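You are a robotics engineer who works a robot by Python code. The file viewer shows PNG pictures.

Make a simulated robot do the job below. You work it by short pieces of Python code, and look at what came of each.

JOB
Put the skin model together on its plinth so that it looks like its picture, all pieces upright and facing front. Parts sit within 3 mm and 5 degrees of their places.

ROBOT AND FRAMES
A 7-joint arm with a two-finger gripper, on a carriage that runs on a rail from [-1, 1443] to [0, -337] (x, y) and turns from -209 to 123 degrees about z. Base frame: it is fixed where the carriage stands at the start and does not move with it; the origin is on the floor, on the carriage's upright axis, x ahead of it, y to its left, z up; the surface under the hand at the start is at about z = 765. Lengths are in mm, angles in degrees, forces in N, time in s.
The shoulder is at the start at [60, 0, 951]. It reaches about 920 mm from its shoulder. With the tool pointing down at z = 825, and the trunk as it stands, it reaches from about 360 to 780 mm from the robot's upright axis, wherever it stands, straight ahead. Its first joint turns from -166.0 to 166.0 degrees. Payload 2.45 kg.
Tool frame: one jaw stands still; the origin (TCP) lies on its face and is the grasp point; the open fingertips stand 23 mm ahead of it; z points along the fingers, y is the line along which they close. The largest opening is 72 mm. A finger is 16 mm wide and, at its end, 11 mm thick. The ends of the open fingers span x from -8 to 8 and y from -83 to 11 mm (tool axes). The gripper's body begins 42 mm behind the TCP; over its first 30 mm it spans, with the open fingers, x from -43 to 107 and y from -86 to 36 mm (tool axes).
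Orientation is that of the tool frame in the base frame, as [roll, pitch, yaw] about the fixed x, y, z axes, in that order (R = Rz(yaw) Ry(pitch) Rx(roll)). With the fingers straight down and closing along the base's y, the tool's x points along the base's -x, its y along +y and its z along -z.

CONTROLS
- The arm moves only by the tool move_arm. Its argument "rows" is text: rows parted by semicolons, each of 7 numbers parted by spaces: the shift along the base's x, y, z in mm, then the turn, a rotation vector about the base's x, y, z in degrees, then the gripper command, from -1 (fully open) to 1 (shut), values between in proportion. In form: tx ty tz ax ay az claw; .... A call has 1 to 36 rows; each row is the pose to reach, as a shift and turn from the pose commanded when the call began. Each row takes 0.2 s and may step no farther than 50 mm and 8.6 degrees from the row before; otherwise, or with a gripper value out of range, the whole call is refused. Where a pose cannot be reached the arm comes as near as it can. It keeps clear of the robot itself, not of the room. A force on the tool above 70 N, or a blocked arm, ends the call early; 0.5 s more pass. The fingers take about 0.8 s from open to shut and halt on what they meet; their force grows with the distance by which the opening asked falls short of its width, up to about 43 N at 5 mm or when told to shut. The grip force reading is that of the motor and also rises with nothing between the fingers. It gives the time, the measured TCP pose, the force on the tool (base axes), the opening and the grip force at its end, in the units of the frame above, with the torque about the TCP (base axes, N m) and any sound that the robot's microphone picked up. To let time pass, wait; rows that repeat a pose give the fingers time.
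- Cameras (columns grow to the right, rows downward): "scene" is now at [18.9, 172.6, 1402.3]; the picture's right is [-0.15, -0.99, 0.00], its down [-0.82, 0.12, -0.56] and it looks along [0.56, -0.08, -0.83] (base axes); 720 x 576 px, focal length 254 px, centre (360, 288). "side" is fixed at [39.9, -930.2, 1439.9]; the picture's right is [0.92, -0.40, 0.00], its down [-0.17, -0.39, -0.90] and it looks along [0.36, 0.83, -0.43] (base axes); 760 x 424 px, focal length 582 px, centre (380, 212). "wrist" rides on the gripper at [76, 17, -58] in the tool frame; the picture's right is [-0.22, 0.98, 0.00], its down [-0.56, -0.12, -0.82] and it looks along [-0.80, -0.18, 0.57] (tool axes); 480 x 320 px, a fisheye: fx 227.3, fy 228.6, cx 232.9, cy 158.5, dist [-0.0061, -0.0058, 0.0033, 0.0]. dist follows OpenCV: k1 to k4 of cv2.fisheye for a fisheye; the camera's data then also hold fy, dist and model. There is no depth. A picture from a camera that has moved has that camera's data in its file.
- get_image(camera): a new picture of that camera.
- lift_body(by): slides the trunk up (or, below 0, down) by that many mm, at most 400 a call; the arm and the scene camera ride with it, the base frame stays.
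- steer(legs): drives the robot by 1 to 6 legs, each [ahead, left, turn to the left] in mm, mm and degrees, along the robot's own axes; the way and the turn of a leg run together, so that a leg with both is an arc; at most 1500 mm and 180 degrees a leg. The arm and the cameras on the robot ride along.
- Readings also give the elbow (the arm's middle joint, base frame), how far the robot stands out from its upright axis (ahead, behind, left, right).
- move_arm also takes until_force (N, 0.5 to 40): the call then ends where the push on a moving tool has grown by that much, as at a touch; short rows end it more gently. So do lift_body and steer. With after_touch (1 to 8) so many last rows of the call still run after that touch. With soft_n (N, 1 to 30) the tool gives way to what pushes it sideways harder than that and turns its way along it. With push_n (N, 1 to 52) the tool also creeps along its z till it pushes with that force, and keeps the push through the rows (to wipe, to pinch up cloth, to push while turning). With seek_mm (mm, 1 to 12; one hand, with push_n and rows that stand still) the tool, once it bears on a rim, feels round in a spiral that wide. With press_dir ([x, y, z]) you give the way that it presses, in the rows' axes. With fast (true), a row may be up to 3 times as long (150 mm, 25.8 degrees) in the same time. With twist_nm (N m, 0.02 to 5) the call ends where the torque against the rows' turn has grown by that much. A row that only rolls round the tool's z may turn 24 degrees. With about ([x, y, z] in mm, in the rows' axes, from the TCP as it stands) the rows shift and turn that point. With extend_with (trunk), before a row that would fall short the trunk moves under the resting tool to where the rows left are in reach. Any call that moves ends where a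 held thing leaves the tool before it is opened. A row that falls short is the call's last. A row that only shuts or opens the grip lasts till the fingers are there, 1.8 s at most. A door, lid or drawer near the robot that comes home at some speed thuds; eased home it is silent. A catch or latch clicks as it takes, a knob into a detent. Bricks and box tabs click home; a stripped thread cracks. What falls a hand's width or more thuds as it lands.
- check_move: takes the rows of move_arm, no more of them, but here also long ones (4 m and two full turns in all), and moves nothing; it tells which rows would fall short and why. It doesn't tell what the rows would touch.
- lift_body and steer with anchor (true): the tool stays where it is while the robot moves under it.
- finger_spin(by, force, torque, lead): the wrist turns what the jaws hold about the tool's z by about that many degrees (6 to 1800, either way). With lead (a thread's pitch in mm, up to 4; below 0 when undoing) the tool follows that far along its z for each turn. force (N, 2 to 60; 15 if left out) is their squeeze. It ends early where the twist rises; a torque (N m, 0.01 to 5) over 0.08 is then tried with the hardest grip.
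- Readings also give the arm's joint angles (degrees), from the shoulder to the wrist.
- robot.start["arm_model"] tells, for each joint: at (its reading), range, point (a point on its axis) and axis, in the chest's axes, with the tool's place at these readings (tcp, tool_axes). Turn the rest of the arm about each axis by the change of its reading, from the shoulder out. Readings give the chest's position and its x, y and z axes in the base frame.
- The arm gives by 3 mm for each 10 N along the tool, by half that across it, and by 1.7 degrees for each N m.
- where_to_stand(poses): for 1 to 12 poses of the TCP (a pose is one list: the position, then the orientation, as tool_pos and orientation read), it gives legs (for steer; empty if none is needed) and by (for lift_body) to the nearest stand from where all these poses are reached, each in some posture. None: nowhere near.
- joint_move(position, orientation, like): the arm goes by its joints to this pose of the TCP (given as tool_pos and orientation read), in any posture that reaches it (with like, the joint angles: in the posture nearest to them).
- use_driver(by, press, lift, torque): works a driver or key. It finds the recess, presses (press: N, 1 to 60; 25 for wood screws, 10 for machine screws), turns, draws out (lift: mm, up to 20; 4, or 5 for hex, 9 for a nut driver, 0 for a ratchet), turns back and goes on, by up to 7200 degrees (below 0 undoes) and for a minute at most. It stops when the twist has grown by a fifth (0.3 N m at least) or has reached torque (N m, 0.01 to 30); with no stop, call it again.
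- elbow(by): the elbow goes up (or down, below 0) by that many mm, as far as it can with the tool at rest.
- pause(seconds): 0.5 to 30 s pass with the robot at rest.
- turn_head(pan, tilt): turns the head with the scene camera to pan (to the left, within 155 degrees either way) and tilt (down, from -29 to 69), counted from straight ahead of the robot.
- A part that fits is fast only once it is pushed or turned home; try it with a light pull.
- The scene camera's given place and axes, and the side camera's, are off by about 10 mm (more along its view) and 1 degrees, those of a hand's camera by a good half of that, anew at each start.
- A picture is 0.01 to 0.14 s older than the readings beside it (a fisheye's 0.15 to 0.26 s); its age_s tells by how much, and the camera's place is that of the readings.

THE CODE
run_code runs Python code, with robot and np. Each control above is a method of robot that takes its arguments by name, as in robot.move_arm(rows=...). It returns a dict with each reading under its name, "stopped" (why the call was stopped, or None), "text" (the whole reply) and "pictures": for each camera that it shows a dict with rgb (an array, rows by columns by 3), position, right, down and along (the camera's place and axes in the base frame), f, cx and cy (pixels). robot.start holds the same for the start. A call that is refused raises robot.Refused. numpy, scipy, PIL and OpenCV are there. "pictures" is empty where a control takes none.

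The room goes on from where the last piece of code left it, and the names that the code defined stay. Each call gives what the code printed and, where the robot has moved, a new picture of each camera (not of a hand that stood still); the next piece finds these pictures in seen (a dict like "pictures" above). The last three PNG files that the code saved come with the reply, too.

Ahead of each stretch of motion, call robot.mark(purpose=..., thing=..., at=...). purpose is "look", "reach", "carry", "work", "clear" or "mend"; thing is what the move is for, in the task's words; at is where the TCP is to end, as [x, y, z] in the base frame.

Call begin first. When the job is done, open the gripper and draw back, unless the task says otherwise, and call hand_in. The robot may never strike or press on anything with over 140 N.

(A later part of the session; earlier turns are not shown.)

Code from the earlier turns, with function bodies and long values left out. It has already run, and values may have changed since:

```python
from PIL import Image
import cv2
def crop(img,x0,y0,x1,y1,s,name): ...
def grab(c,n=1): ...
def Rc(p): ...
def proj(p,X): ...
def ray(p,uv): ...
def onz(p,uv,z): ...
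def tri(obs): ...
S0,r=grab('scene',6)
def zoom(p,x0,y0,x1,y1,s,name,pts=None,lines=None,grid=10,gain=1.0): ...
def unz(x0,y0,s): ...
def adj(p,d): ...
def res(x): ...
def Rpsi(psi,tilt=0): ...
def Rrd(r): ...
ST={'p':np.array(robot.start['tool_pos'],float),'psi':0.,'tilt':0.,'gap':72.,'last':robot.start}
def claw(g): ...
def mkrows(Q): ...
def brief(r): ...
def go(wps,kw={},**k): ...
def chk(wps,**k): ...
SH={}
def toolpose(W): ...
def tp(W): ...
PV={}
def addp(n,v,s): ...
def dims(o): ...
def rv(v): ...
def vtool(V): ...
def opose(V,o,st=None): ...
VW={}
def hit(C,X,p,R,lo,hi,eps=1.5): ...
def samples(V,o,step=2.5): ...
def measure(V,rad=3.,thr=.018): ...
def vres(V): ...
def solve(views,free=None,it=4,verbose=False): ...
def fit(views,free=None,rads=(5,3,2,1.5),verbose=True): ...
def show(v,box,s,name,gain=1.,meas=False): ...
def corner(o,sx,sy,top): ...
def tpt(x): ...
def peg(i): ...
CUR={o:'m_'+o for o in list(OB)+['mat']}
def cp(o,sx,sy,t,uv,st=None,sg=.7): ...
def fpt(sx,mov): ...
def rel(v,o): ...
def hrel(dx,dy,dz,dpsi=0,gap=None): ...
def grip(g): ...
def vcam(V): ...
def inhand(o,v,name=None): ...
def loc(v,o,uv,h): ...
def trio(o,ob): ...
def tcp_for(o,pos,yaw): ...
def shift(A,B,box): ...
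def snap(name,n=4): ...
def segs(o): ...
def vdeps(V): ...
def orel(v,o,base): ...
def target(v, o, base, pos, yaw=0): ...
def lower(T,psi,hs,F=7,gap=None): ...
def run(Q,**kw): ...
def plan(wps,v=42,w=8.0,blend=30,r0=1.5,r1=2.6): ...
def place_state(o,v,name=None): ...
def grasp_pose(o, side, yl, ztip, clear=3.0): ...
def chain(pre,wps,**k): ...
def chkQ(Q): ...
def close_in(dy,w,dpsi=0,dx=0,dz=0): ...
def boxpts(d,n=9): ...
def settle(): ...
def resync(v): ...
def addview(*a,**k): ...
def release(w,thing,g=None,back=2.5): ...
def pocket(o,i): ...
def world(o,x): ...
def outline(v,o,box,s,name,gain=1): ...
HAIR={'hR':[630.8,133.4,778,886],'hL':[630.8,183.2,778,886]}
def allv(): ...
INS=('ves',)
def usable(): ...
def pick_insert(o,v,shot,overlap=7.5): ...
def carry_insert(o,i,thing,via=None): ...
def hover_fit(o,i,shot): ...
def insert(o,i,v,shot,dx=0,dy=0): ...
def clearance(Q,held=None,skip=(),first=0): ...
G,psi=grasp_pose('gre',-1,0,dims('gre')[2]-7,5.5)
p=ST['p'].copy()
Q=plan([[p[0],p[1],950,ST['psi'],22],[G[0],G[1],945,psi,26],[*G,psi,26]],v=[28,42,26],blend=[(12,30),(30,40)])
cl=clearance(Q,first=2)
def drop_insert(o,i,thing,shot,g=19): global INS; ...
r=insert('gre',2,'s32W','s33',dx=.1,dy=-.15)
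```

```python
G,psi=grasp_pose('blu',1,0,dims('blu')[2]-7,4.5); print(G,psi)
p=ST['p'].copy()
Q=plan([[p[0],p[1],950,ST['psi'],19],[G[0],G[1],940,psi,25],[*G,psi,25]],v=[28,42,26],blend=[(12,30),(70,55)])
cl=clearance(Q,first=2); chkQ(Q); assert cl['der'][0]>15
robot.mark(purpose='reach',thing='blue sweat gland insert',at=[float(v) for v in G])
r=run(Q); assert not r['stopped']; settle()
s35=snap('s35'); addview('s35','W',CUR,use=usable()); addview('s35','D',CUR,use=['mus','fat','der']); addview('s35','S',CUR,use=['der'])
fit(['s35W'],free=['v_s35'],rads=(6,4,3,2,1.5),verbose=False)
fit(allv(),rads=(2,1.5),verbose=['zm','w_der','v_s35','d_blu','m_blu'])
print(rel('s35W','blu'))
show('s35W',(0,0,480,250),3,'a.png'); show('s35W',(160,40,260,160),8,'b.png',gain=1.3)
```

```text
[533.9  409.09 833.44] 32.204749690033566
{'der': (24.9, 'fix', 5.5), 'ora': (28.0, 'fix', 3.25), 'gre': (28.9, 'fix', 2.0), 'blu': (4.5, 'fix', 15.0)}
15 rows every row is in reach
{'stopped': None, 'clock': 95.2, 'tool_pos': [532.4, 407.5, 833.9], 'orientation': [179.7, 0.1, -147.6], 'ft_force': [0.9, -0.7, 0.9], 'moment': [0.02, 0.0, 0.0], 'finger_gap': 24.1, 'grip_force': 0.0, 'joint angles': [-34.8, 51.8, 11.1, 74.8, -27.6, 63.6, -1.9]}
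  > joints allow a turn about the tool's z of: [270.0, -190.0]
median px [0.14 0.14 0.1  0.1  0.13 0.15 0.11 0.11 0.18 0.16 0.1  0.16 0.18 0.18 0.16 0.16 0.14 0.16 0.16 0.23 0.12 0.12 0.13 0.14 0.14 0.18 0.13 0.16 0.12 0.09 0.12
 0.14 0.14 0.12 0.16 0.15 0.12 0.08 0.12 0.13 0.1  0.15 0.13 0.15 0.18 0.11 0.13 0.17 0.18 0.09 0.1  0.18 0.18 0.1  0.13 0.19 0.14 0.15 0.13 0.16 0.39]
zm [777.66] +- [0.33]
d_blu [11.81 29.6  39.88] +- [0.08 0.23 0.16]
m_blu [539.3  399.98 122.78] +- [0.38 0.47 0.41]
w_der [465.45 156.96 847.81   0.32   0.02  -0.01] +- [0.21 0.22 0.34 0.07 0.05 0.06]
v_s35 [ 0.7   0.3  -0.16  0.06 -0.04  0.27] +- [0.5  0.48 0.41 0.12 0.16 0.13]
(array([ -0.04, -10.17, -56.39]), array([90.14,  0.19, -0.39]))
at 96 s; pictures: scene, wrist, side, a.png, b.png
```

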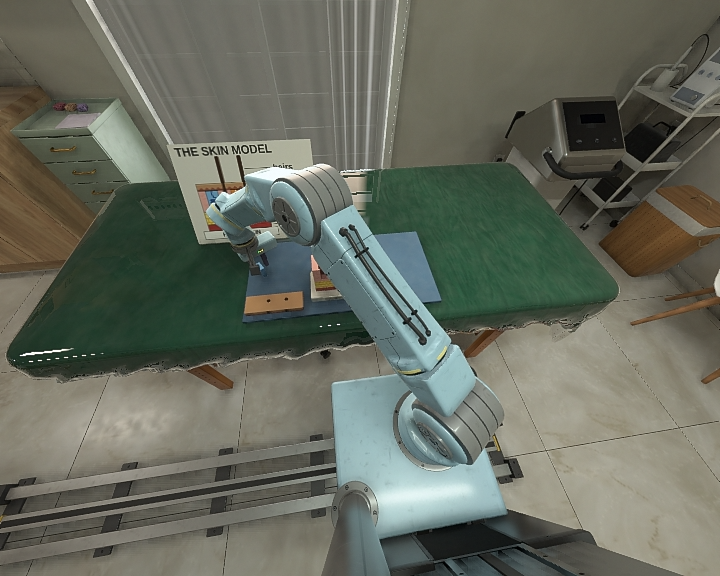

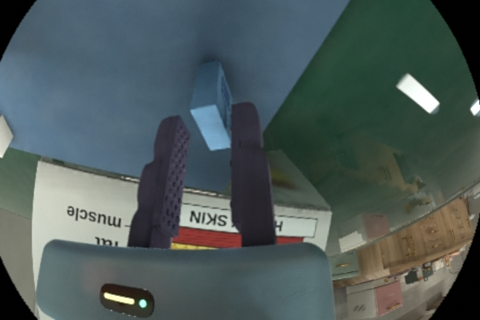

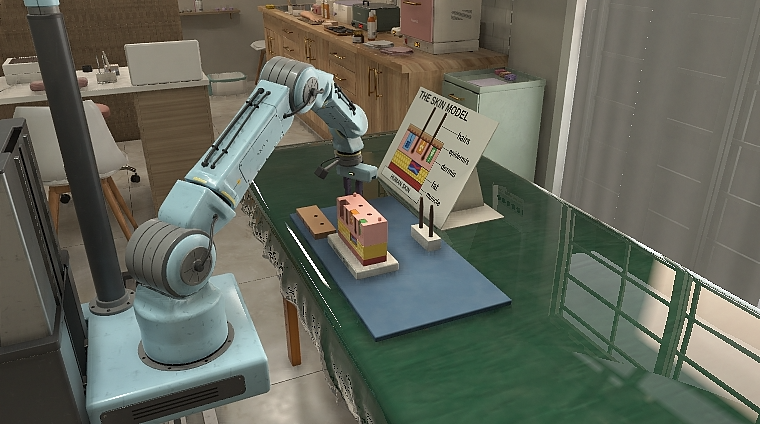

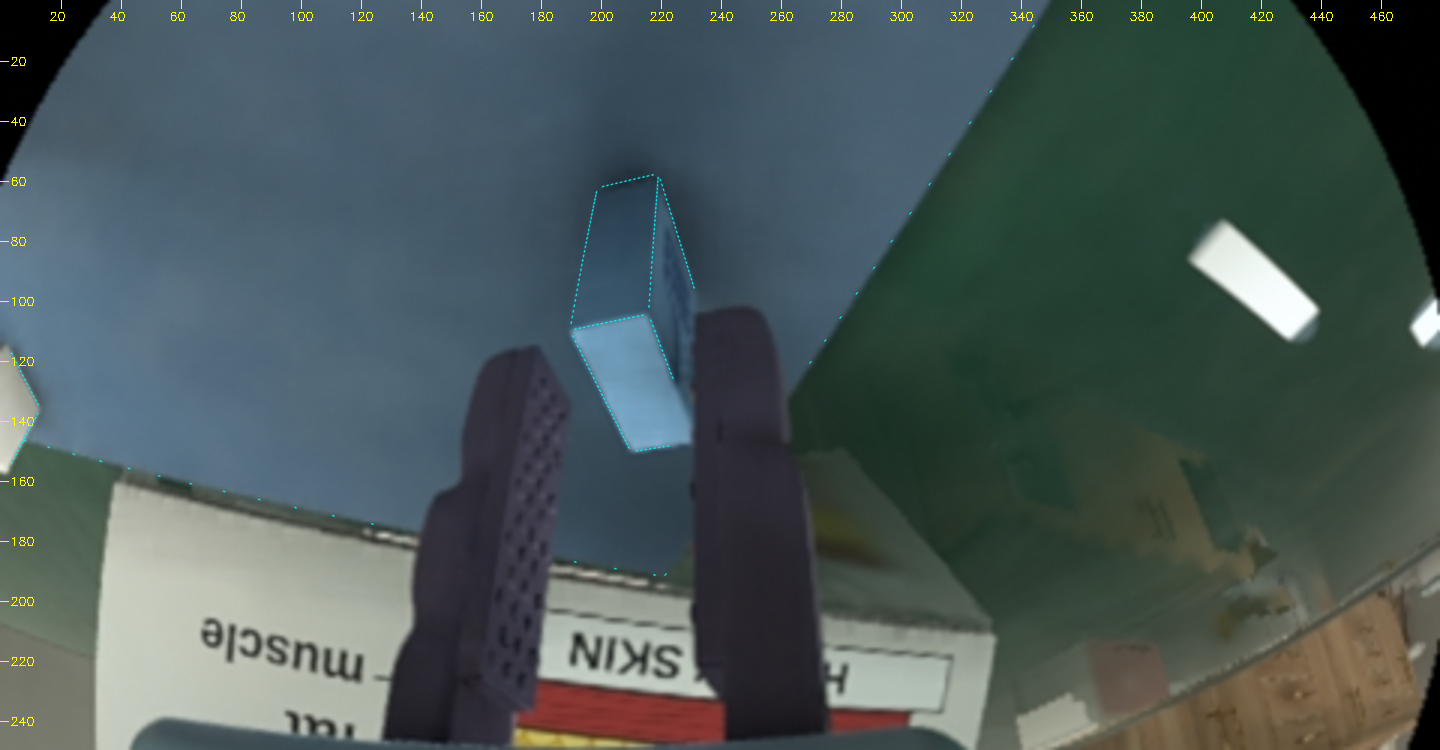

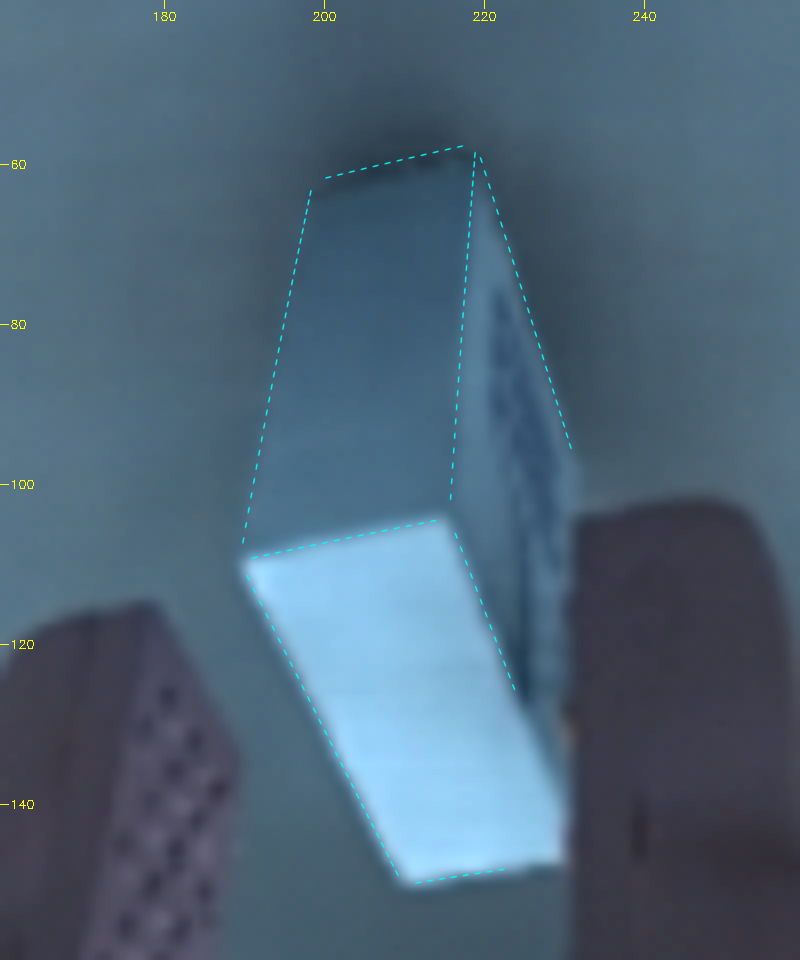

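```python
def face(v,o,side,s=8,st=None,gain=1.4):
    V=VW[v]; cam=vcam(V); p,R=opose(V,o,st); d=dims(o)
    ys=np.arange(-d[1]/2-1,d[1]/2+1,1/s)*side; zs=np.arange(d[2]+1,-1,-1/s)
    Y,Z=np.meshgrid(ys,zs); X=np.c_[np.full(Y.size,side*d[0]/2),Y.ravel(),Z.ravel()]@R.T+p
    uv=proj(cam,X).astype(np.float32); im=cv2.remap(V['p']['rgb'],uv[:,0].reshape(Y.shape),uv[:,1].reshape(Y.shape),cv2.INTER_CUBIC)
    return np.clip(im*gain,0,255).astype(np.uint8)
def hcat(L):
    h=max(i.shape[0] for i in L); return np.hstack([np.pad(i,((0,h-i.shape[0]),(0,10),(0,0))) for i in L])
w,_=grab('wrist',16); VW['s35W']['p']['rgb']=w['rgb']
Image.fromarray(hcat([face('s30W','blu',-1),face('s35W','blu',1,gain=1.9),face('s16W','ora',-1),face('s3W','ves',-1,gain=2),face('s0D','gre',-1)])).save('a.png')
# poster from the scene camera and from the wrist camera
pa=unz(160,130,7)
src=np.float32([pa(248,381),pa(720,352),pa(783,680),pa(347,708)]); dst=np.float32([[60,260],[700,260],[700,716],[60,716]])
im1=cv2.warpPerspective(S0['rgb'],cv2.getPerspectiveTransform(src,dst),(760,800),flags=cv2.INTER_CUBIC)
Image.fromarray(im1).save('b.png')
im=Image.fromarray(SH['s27']['W']['rgb'][160:255,60:175]).rotate(180).resize((115*8,95*8),Image.BICUBIC); im.save('c.png')
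```

```text
at 96 s; pictures: a.png, b.png, c.png
```

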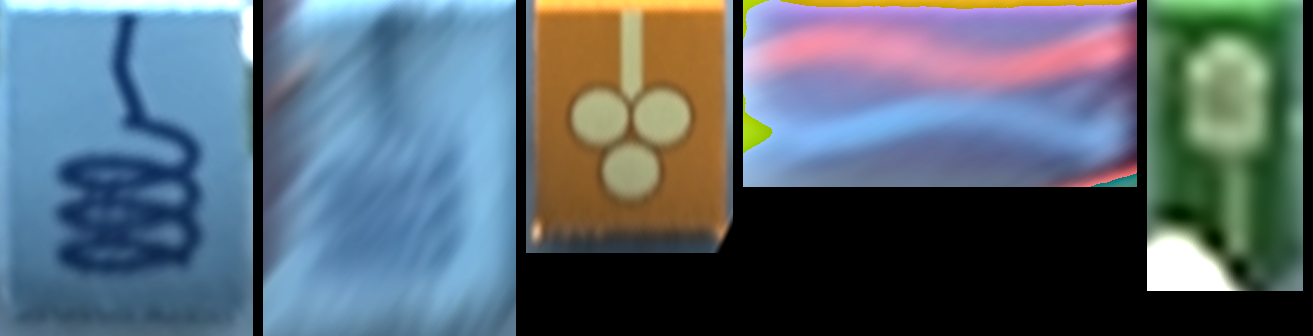

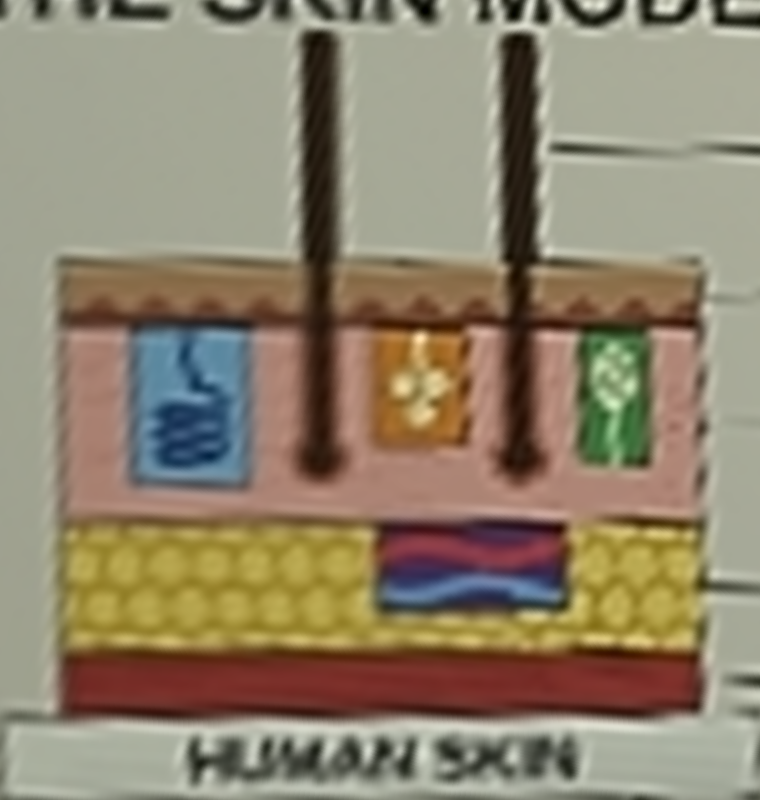

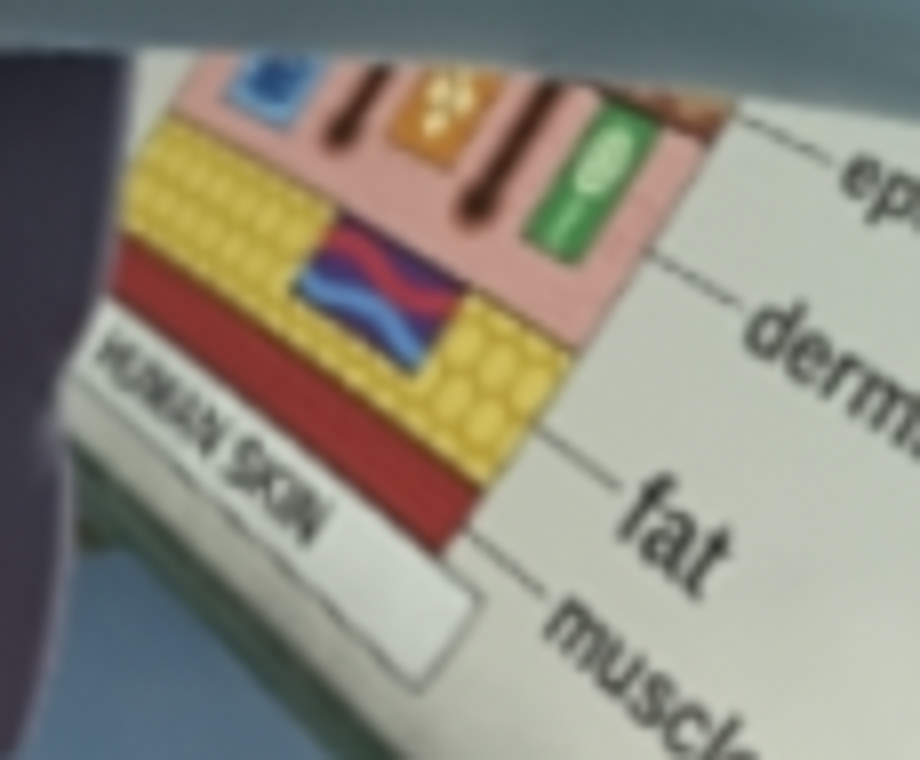

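```python
def pick_insert(o,v,shot,overlap=7.5,ry=-90):
    resync(v); t,e=rel(v,o); H=dims(o)[2]
    r=close_in(t[1]+5.9,12,e[0]-ry,dx=t[0],dz=t[2]+H+22.8-overlap); assert 8<r['finger_gap']<14
    snap(shot); addp('h_'+o,[0,-5.6,overlap-22.8-H,ry,-.5,0],[2,.4,1,.3,1,.3]); CUR[o]='h_'+o
    addview(shot,'W',CUR,use=[k for k in usable() if k!=o]); PV['v_'+shot][:]=PV['v_'+VW[v]['shot']]; fit([shot+'W'],free=['v_'+shot],rads=(4,3,2,1.5))
    zh=PV['zm'][0]-vtool(VW[shot+'W'])[0][2]; print('zh',zh,'expected',PV['h_'+o][2]); zh=(zh+PV['h_'+o][2])/2
    addp('h_'+o,[0,-5.6,zh,ry,-.4,-.1],[2,.4,.25,.3,1,.3])
addp('d_blu',[11.85,29.6,39.4],[.1,.3,.08]); fit(allv(),rads=(2,1.5),verbose=['v_s35','d_blu','m_blu']); print(rel('s35W','blu'))
pick_insert('blu','s35W','s36',ry=90)
carry_insert('blu',0,'blue sweat gland insert',via=60)
hover_fit('blu',0,'s37')
```

```text
median px [0.14 0.14 0.1  0.1  0.13 0.14 0.11 0.11 0.18 0.16 0.1  0.17 0.19 0.19 0.16 0.16 0.13 0.16 0.16 0.24 0.12 0.11 0.12 0.14 0.14 0.18 0.13 0.17 0.13 0.09 0.12
 0.14 0.15 0.12 0.16 0.15 0.12 0.07 0.12 0.13 0.1  0.15 0.13 0.16 0.18 0.11 0.13 0.17 0.19 0.09 0.1  0.17 0.2  0.1  0.13 0.18 0.14 0.15 0.14 0.16 0.39]
d_blu [11.82 29.57 39.48] +- [0.08 0.2  0.07]
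m_blu [539.26 400.08 122.86] +- [0.38 0.47 0.41]
v_s35 [ 0.53  0.4  -0.39 -0.04 -0.03  0.28] +- [0.49 0.47 0.39 0.12 0.15 0.13]
(array([  0.12, -10.15, -56.12]), array([90.22,  0.14, -0.31]))
{'stopped': None, 'clock': 96.7, 'tool_pos': [537.7, 405.6, 832.0], 'orientation': [179.7, 0.1, -147.6], 'ft_force': [0.3, -0.5, 0.8], 'moment': [-0.01, 0.0, 0.01], 'finger_gap': 10.9, 'grip_force': 42.1, 'joint angles': [-34.3, 51.8, 11.1, 74.9, -27.6, 63.3, -2.3]}
  > joints allow a turn about the tool's z of: [270.0, -190.0]
median px [0.08]
v_s36 [ 0.36 -0.96 -0.25 -0.02 -0.1   0.04] +- [0.77 0.46 0.47 0.15 0.17 0.15]
zh -53.94157566701142 expected -54.775068387411196
[452.62 204.53 951.72] -89.69575224551575
{'der': (21.6, 'held', 20.0), 'ora': (39.1, 'held', 20.0)}
{'stopped': None, 'clock': 101.7, 'tool_pos': [452.4, 205.4, 954.3], 'orientation': [179.8, 0.1, 90.0], 'ft_force': [-0.1, -0.5, 0.2], 'moment': [-0.03, -0.01, -0.04], 'finger_gap': 10.9, 'grip_force': 42.7, 'joint angles': [-42.5, 20.6, -18.6, 111.2, -7.0, 57.6, 94.2]}
  > joints allow a turn about the tool's z of: [200.0, -310.0]
(array([-17.52,  49.17,  52.94]), array([-0.34, -0.13, -0.18]))
median px [0.13 0.14 0.1  0.11 0.13 0.15 0.11 0.11 0.18 0.17 0.11 0.18 0.19 0.18 0.15 0.16 0.13 0.16 0.15 0.24 0.13 0.11 0.11 0.14 0.15 0.18 0.14 0.16 0.12 0.09 0.12
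 0.15 0.15 0.13 0.16 0.14 0.12 0.07 0.13 0.12 0.1  0.15 0.13 0.16 0.17 0.12 0.14 0.18 0.19 0.1  0.1  0.18 0.21 0.1  0.13 0.19 0.13 0.14 0.14 0.16 0.41 0.08
 0.18 0.22 0.15]
d_blu [11.73 29.53 39.46] +- [0.07 0.19 0.07]
n_der [ 47.66  30.61  16.18  40.28  -8.93  25.18  16.21  30.16 -57.83  19.22  16.15  35.23] +- [0.19 0.35 0.1  0.38 0.09 0.08 0.04 0.19 0.08 0.08 0.03 0.24]
w_der [465.48 157.01 847.9    0.37   0.     0.02] +- [0.2  0.21 0.32 0.07 0.05 0.06]
h_blu [  0.27  -5.82 -54.47  90.16  -0.25  -0.14] +- [0.41 0.22 0.23 0.28 0.35 0.28]
v_s37 [ 0.04  0.5   0.48  0.04 -0.14 -0.16] +- [0.3  0.38 0.31 0.09 0.08 0.08]
(array([-17.63,  49.09,  52.82]), array([-0.39, -0.11, -0.16])) [-18.22  47.66  49.66]
at 102 s; pictures: scene, wrist, side, a.png, b.png, c.png
```

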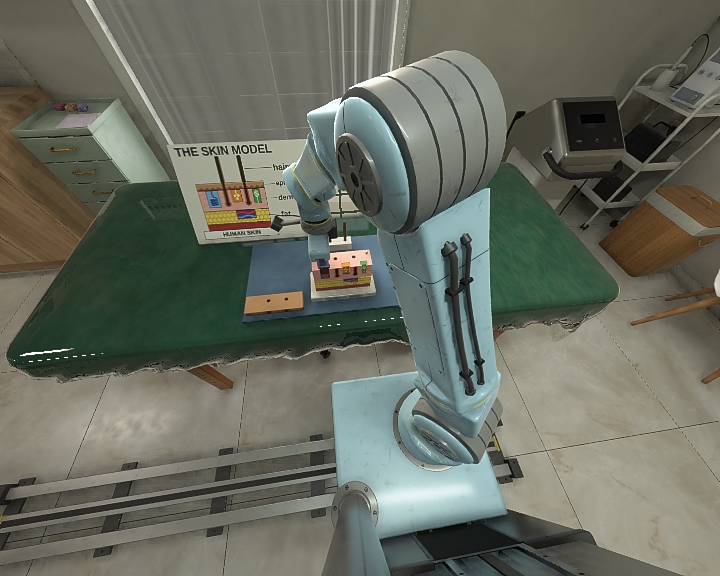

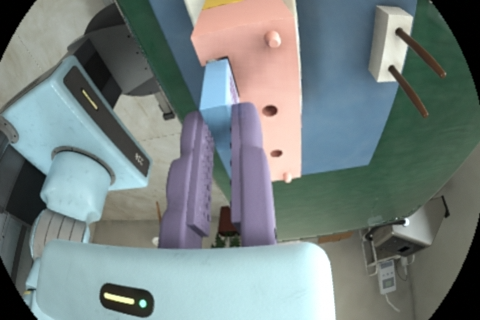

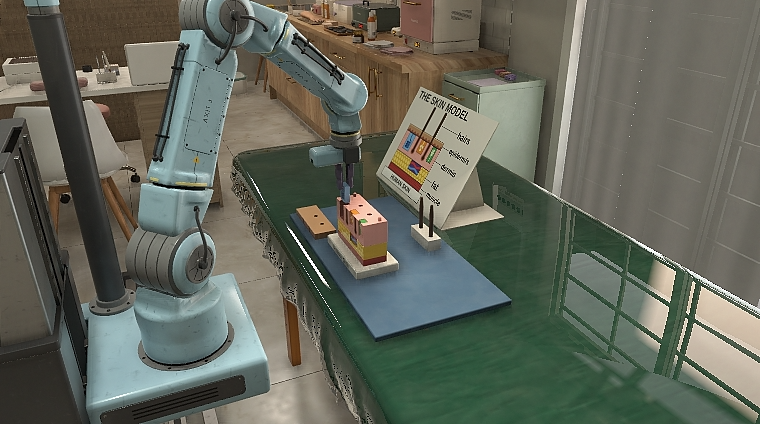

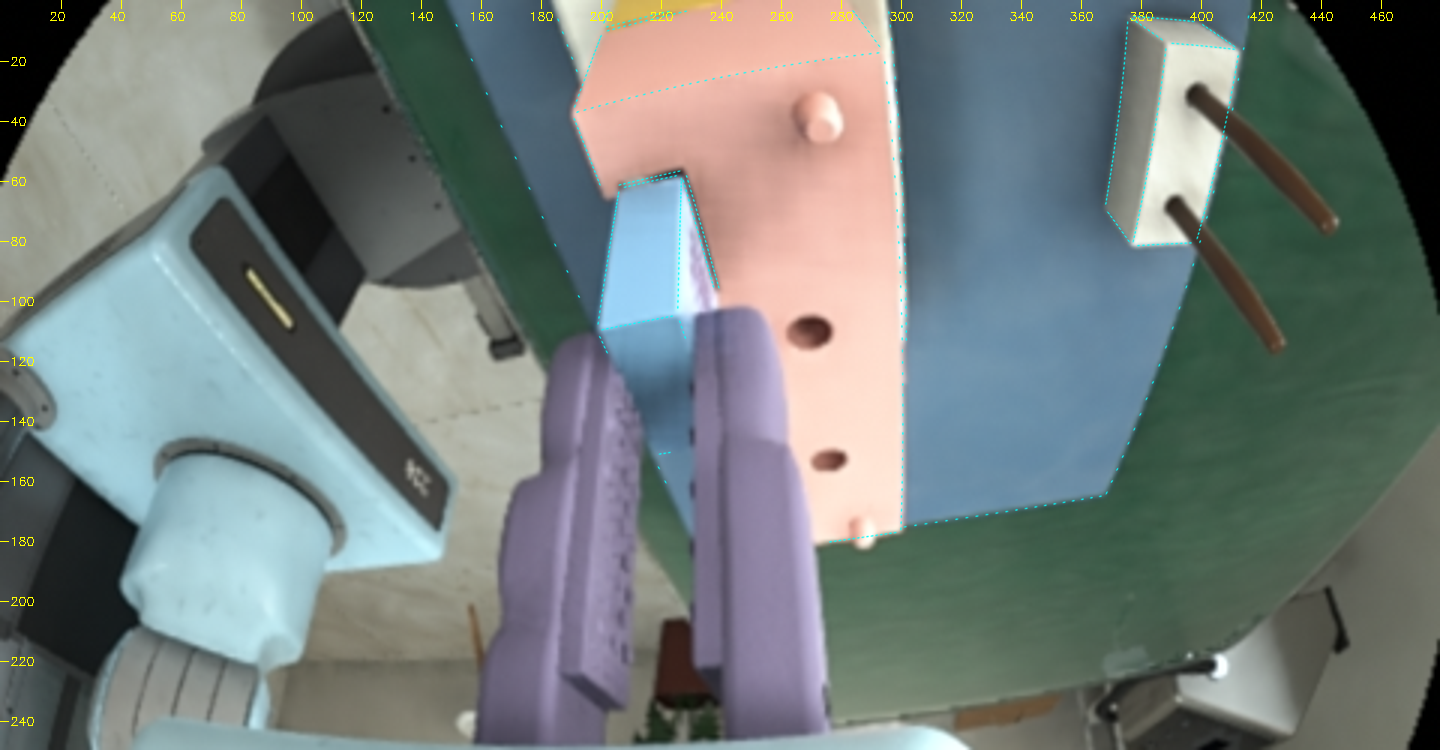

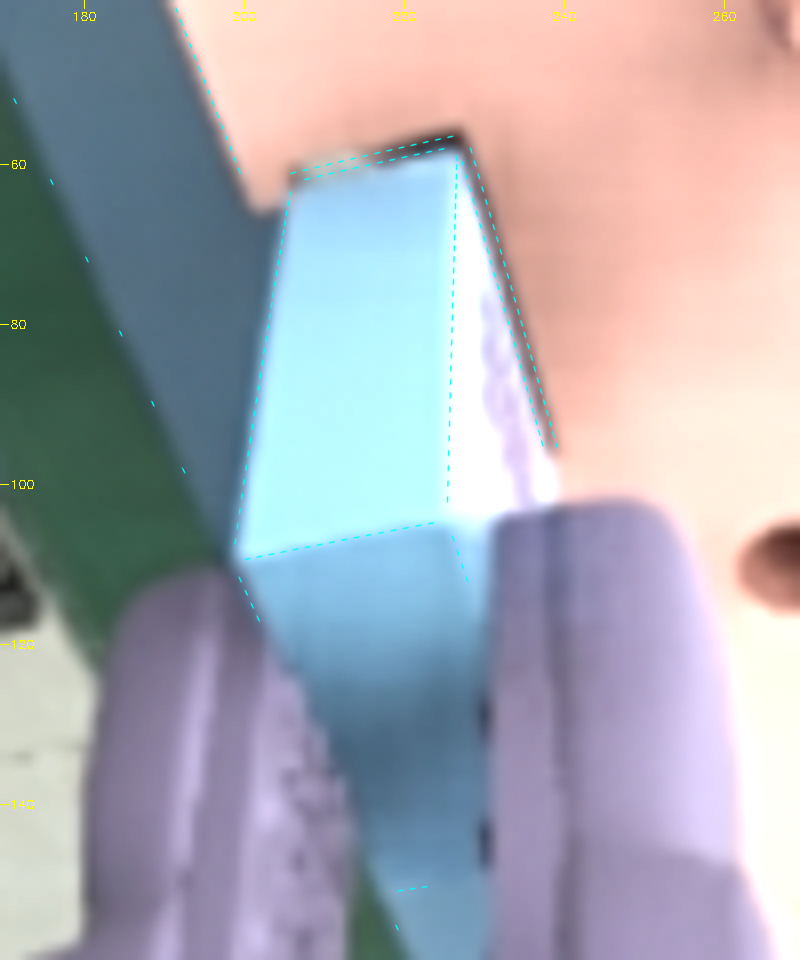

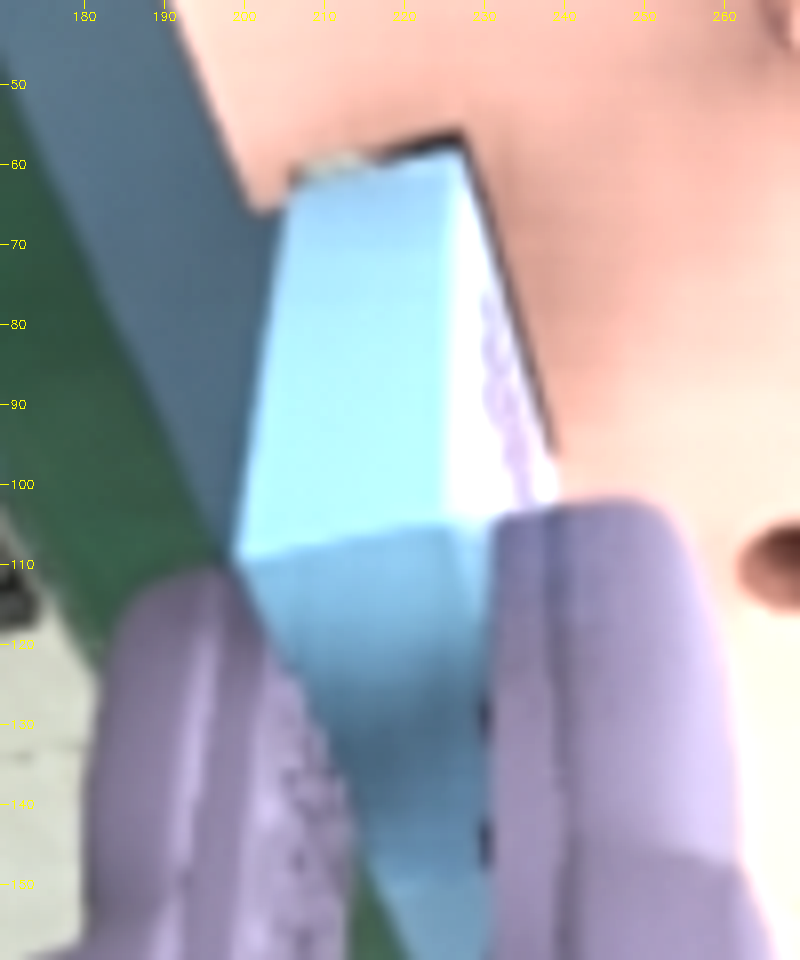

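```python
r=insert('blu',0,'s37W','s38',dx=0,dy=.2)
if not r['stopped'] and np.linalg.norm(r['ft_force'])<2.5: drop_insert('blu',0,'blue sweat gland insert','s39',g=22)
```

```text
[452.11 203.33 953.06] -89.30131944501206 [452.62 204.53 956.22] 3.159862554087681
{'stopped': None, 'clock': 105.2, 'tool_pos': [452.2, 204.9, 920.7], 'orientation': [179.8, 0.1, 90.5], 'ft_force': [-0.1, 0.6, 0.4], 'moment': [0.02, -0.02, -0.03], 'finger_gap': 10.9, 'grip_force': 43.0, 'joint angles': [-41.7, 23.4, -17.8, 113.8, -3.6, 51.3, 94.1]}
  > joints allow a turn about the tool's z of: [200.0, -310.0]
median px [0.17]
v_s38 [ 0.28  0.2   3.38  0.07 -0.12  0.03] +- [0.06 0.11 0.14 0.07 0.04 0.05]
(array([-18.1 ,  47.63,  21.93]), array([ 0.29, -0.13, -0.1 ]))
{'stopped': None, 'clock': 106.9, 'tool_pos': [453.5, 204.7, 923.6], 'orientation': [179.8, 0.1, 90.5], 'ft_force': [0.1, -1.1, -0.7], 'moment': [-0.01, -0.03, -0.01], 'finger_gap': 22.1, 'grip_force': 0.1, 'joint angles': [-41.5, 23.4, -17.8, 113.5, -3.8, 51.8, 93.9]}
  > joints allow a turn about the tool's z of: [200.0, -310.0]
median px [0.14]
v_s39 [ 0.54 -0.1  -0.2   0.14 -0.08  0.04] +- [0.06 0.1  0.13 0.06 0.04 0.05]
at 107 s; pictures: scene, wrist, side, a.png, b.png, c.png
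```

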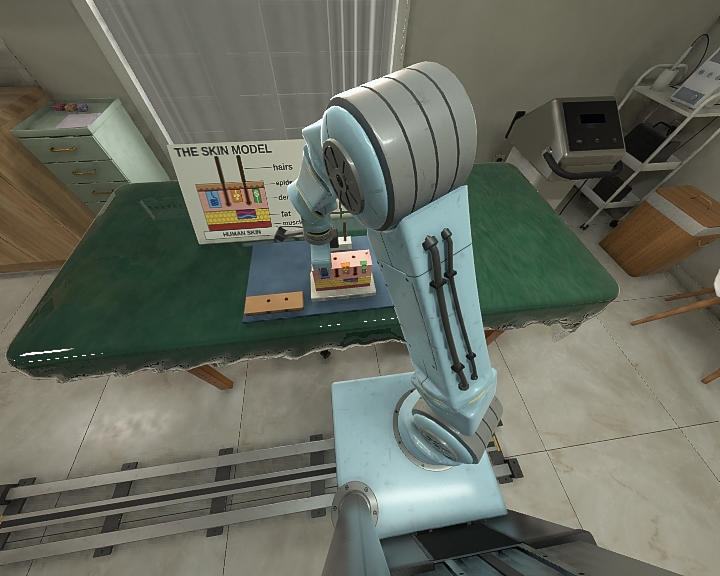

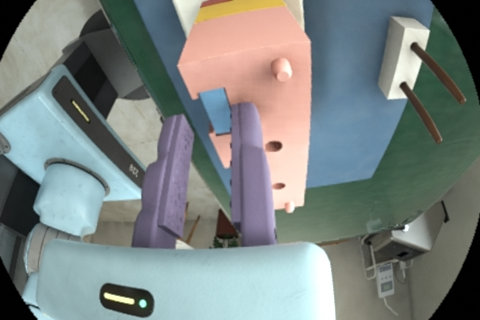

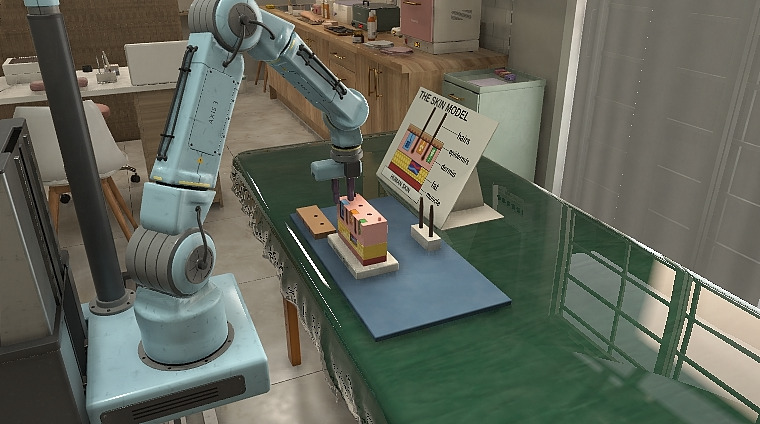

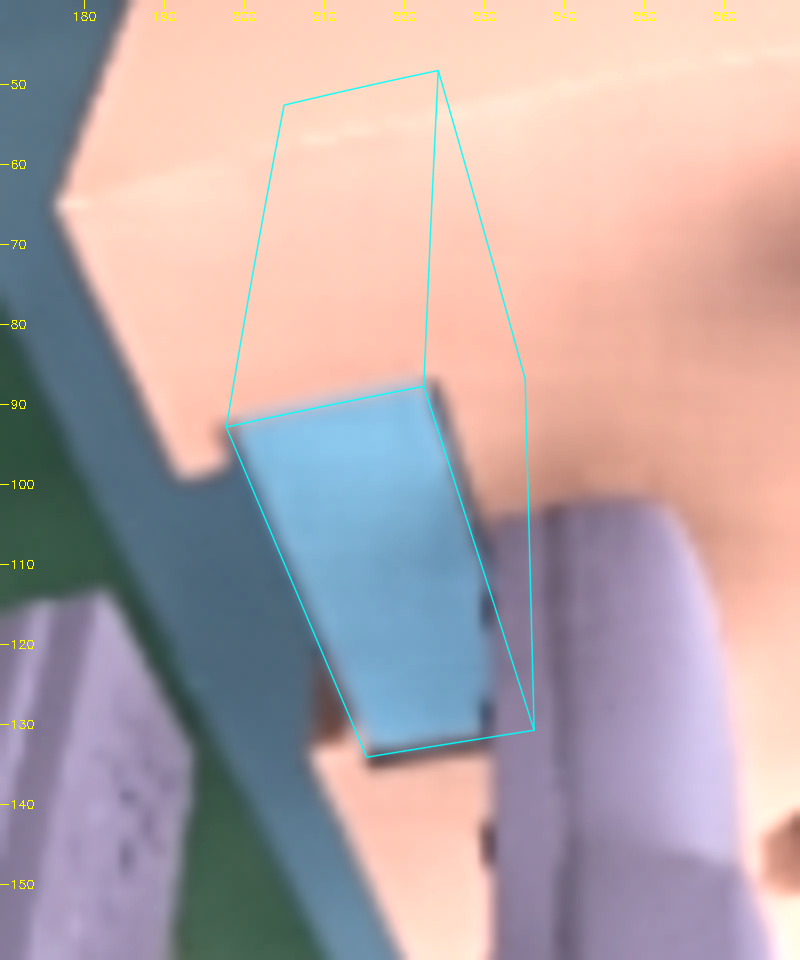

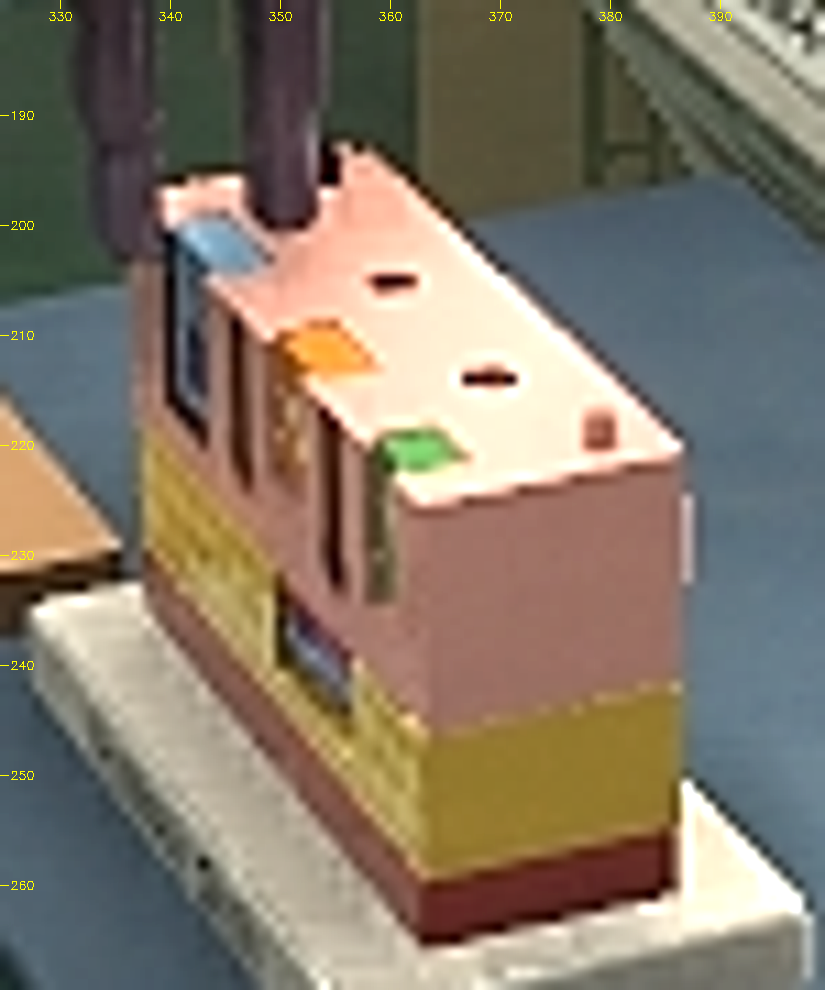

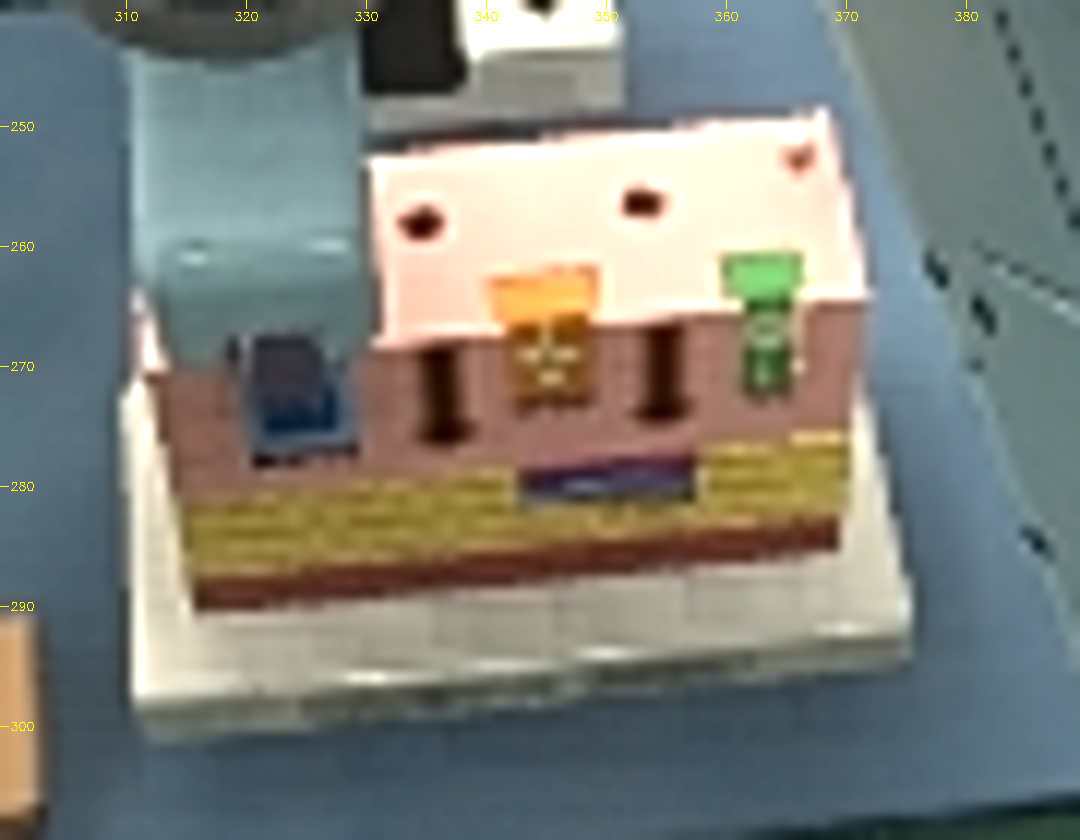

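```python
resync('s39W')
G,psi=grasp_pose('epi',1,0,3.0,3.5); print(G,psi)
p=ST['p'].copy()
Q=plan([[p[0],p[1],948,ST['psi'],24],[G[0],G[1],940,psi,66],[*G,psi,66]],v=[28,42,24],blend=[(12,25),(55,55)])
cl=clearance(Q,first=2); chkQ(Q); assert cl['der'][0]>15
robot.mark(purpose='reach',thing='epidermis layer',at=[float(v) for v in G])
r=run(Q); assert not r['stopped']; settle()
s40=snap('s40'); addview('s40','W',CUR,use=usable())
fit(['s40W'],free=['v_s40'],rads=(6,4,3,2,1.5),verbose=False)
def allv(): return [v for v in VW if v[:2] not in('s7','s8') and v not in('s17W','s35S')]
fit(allv(),rads=(2,1.5),verbose=['zm','w_der','v_s40','d_epi','m_epi'])
print(rel('s40W','epi'))
show('s40W',(0,0,480,250),3,'a.png')
```

```text
[451.41 357.53 803.91] -90.0295478683602
{'der': (25.3, 'fix', 2.5), 'blu': (26.9, 'fix', 2.0), 'epi': (3.5, 'fix', 12.0)}
12 rows every row is in reach
{'stopped': None, 'clock': 109.7, 'tool_pos': [451.3, 357.8, 803.8], 'orientation': [-180.0, 0.2, 89.8], 'ft_force': [0.3, 0.0, -0.3], 'moment': [0.03, 0.0, -0.03], 'finger_gap': 65.5, 'grip_force': 0.1, 'joint angles': [-50.6, 43.7, -11.9, 99.9, 1.8, 44.0, 110.2]}
  > joints allow a turn about the tool's z of: [160.0, -330.0]
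median px [0.13 0.14 0.1  0.11 0.14 0.14 0.11 0.11 0.17 0.18 0.11 0.18 0.19 0.19 0.16 0.16 0.14 0.16 0.15 0.24 0.13 0.11 0.11 0.14 0.15 0.18 0.13 0.16 0.13 0.09 0.12
 0.14 0.16 0.13 0.15 0.14 0.11 0.07 0.13 0.12 0.1  0.15 0.14 0.16 0.17 0.12 0.13 0.2  0.17 0.1  0.1  0.18 0.21 0.1  0.15 0.19 0.13 0.13 0.14 0.14 0.08 0.15
 0.22 0.16 0.13 0.13 0.1 ]
zm [777.96] +- [0.31]
d_epi [ 55.   160.    15.82] +- [4.  4.  0.1]
m_epi [420.29 357.4   -0.01] +- [0.3  0.3  0.08]
w_der [465.44 157.05 847.92   0.43  -0.     0.01] +- [0.18 0.19 0.31 0.06 0.04 0.06]
v_s40 [ 0.95  0.02 -0.16 -0.02  0.1   0.01] +- [0.33 0.36 0.22 0.08 0.08 0.06]
(array([ -0.01, -31.95, -25.98]), array([90.2 ,  0.21,  0.06]))
at 110 s; pictures: scene, wrist, side, a.png
```

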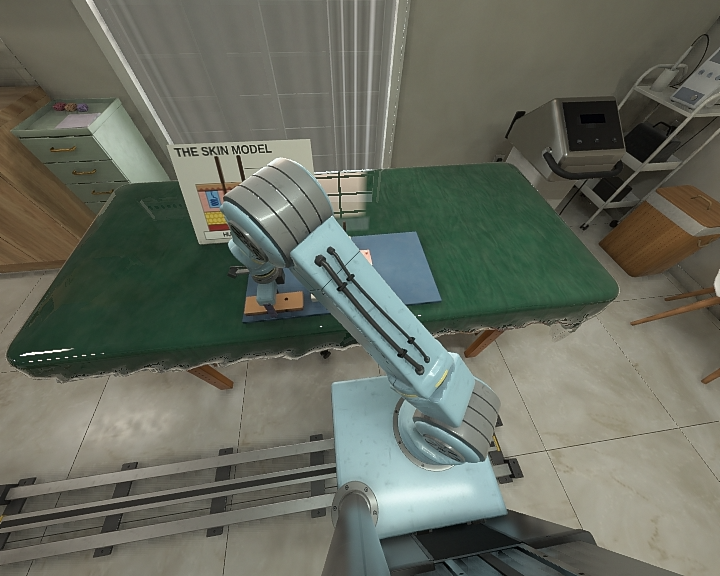

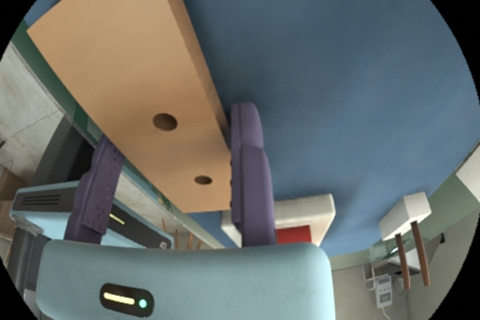

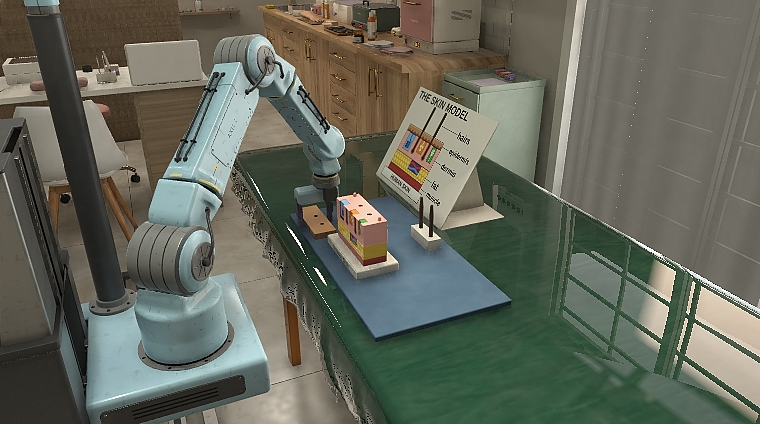

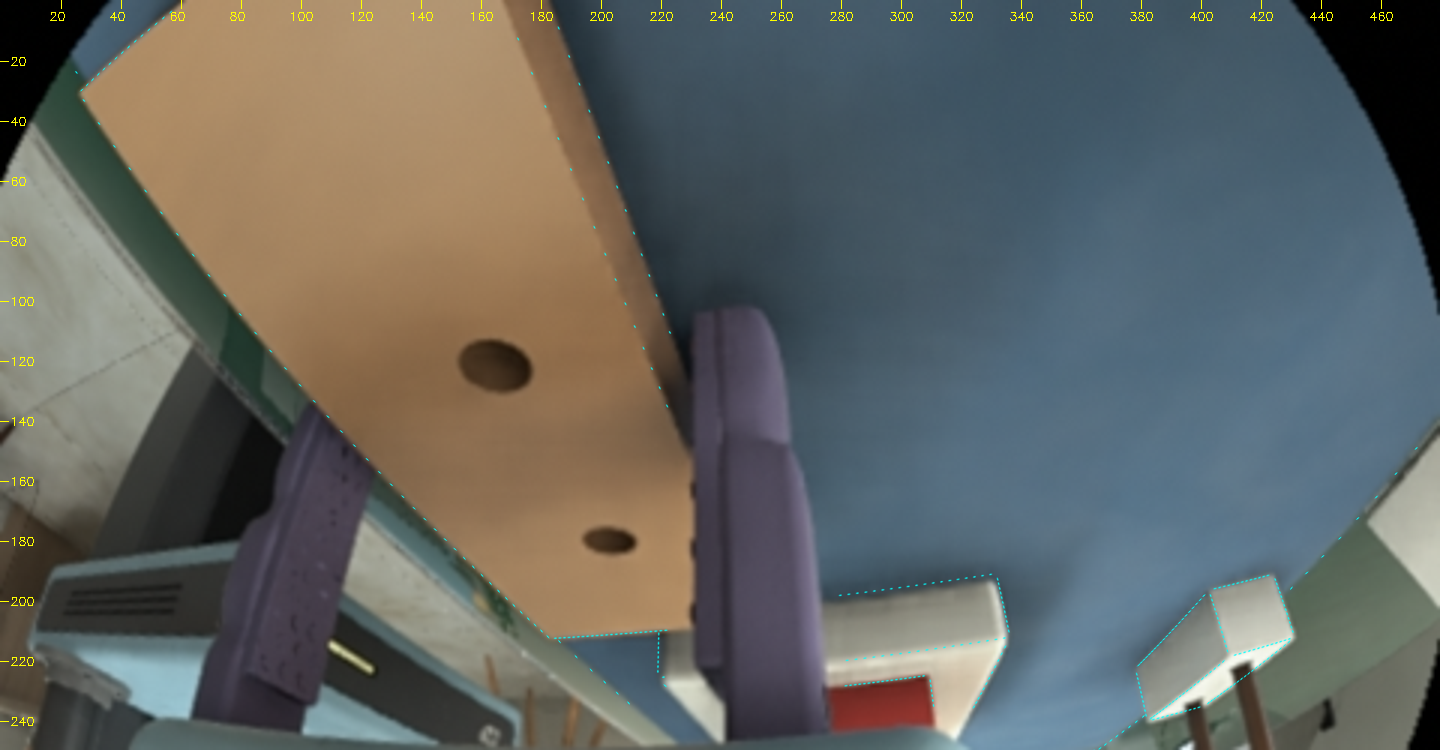

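```python
resync('s40W')
r=close_in(-4.3,55,.2,dz=-.8); assert 52<r['finger_gap']<57
s41=snap('s41'); addp('h_epi',[0,-27.2,-25.2,90,.4,0],[3,.3,1,.2,.4,.5]); CUR['epi']='h_epi'
addview('s41','W',CUR,use=usable()); fit(['s41W'],free=['v_s41','h_epi'],rads=(5,3,2,1.5))
T,psi=tcp_for('epi',world('der',[0,0,50]),PV['w_der'][3]); print(T,psi)
p=ST['p'].copy()
Q=plan([[p[0],p[1],p[2]+12,ST['psi'],0],[p[0]+10,p[1],958,ST['psi'],0],[T[0],T[1],955,psi,0],[T[0],T[1],T[2]+14,psi,0]],v=[12,26,34,12],blend=[4,(35,35),(35,9)])
cl=clearance(Q,'epi'); chkQ(Q); assert min(v[0] for v in cl.values())>11
robot.mark(purpose='carry',thing='epidermis layer',at=[float(v) for v in T])
r=run(Q); assert not r['stopped']; settle()
s42=snap('s42'); addp('h_epi2',PV['h_epi'],[1,.3,1,.2,.4,.5]); CUR['epi']='h_epi2'
addview('s42','W',CUR,use=[k for k in usable() if k not in('fat','mus')]); addview('s42','D',CUR,use=['epi','der']); addview('s42','S',CUR,use=['epi','der'])
fit(['s42W'],free=['v_s42','h_epi2'],rads=(4,3,2,1.5)); print(orel('s42W','epi','der'))
show('s42W',(0,0,480,250),3,'a.png'); show('s42D',(315,165,415,280),9,'b.png'); show('s42S',(300,235,390,305),12,'c.png')
```

```text
{'stopped': None, 'clock': 111.4, 'tool_pos': [447.7, 357.4, 803.4], 'orientation': [179.9, 0.0, 90.3], 'ft_force': [-0.2, -0.3, 0.9], 'moment': [-0.1, -0.01, -0.05], 'finger_gap': 54.2, 'grip_force': 41.6, 'joint angles': [-50.8, 43.5, -11.7, 100.7, 1.9, 43.2, 110.2]}
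  > joints allow a turn about the tool's z of: [160.0, -330.0]
median px [0.1]
h_epi [ -0.38 -27.13 -25.    89.84   0.05   0.16] +- [0.09 0.11 0.14 0.11 0.25 0.1 ]
v_s41 [ 0.7   0.12  0.38 -0.03  0.23 -0.05] +- [0.32 0.63 0.31 0.11 0.09 0.12]
[492.58 156.95 922.92] -89.40971658620191
{'plinth': (25.1, 'held', 2.0), 'der': (14.3, 'held', 16.0), 'blu': (15.0, 'held', 16.0), 'ora': (14.9, 'held', 16.0), 'gre': (15.1, 'held', 16.0)}
16 rows every row is in reach
{'stopped': None, 'clock': 115.1, 'tool_pos': [491.1, 158.7, 937.7], 'orientation': [179.7, 0.1, 90.9], 'ft_force': [0.2, 0.2, -1.1], 'moment': [-0.02, -0.02, 0.03], 'finger_gap': 54.2, 'grip_force': 41.3, 'joint angles': [-34.3, 23.9, -18.3, 109.4, -5.2, 56.0, 85.2]}
  > joints allow a turn about the tool's z of: [200.0, -300.0]
median px [0.08]
h_epi2 [ -0.44 -27.09 -24.92  89.81   0.22   0.17] +- [0.09 0.11 0.14 0.11 0.23 0.1 ]
v_s42 [ 0.27  0.52  0.12 -0.11  0.04 -0.08] +- [0.19 0.47 0.42 0.1  0.11 0.1 ]
(array([-0.87,  1.72, 65.08]), array([ 0.17, -0.47, -0.02]))
at 116 s; pictures: scene, wrist, side, a.png, b.png, c.png
```

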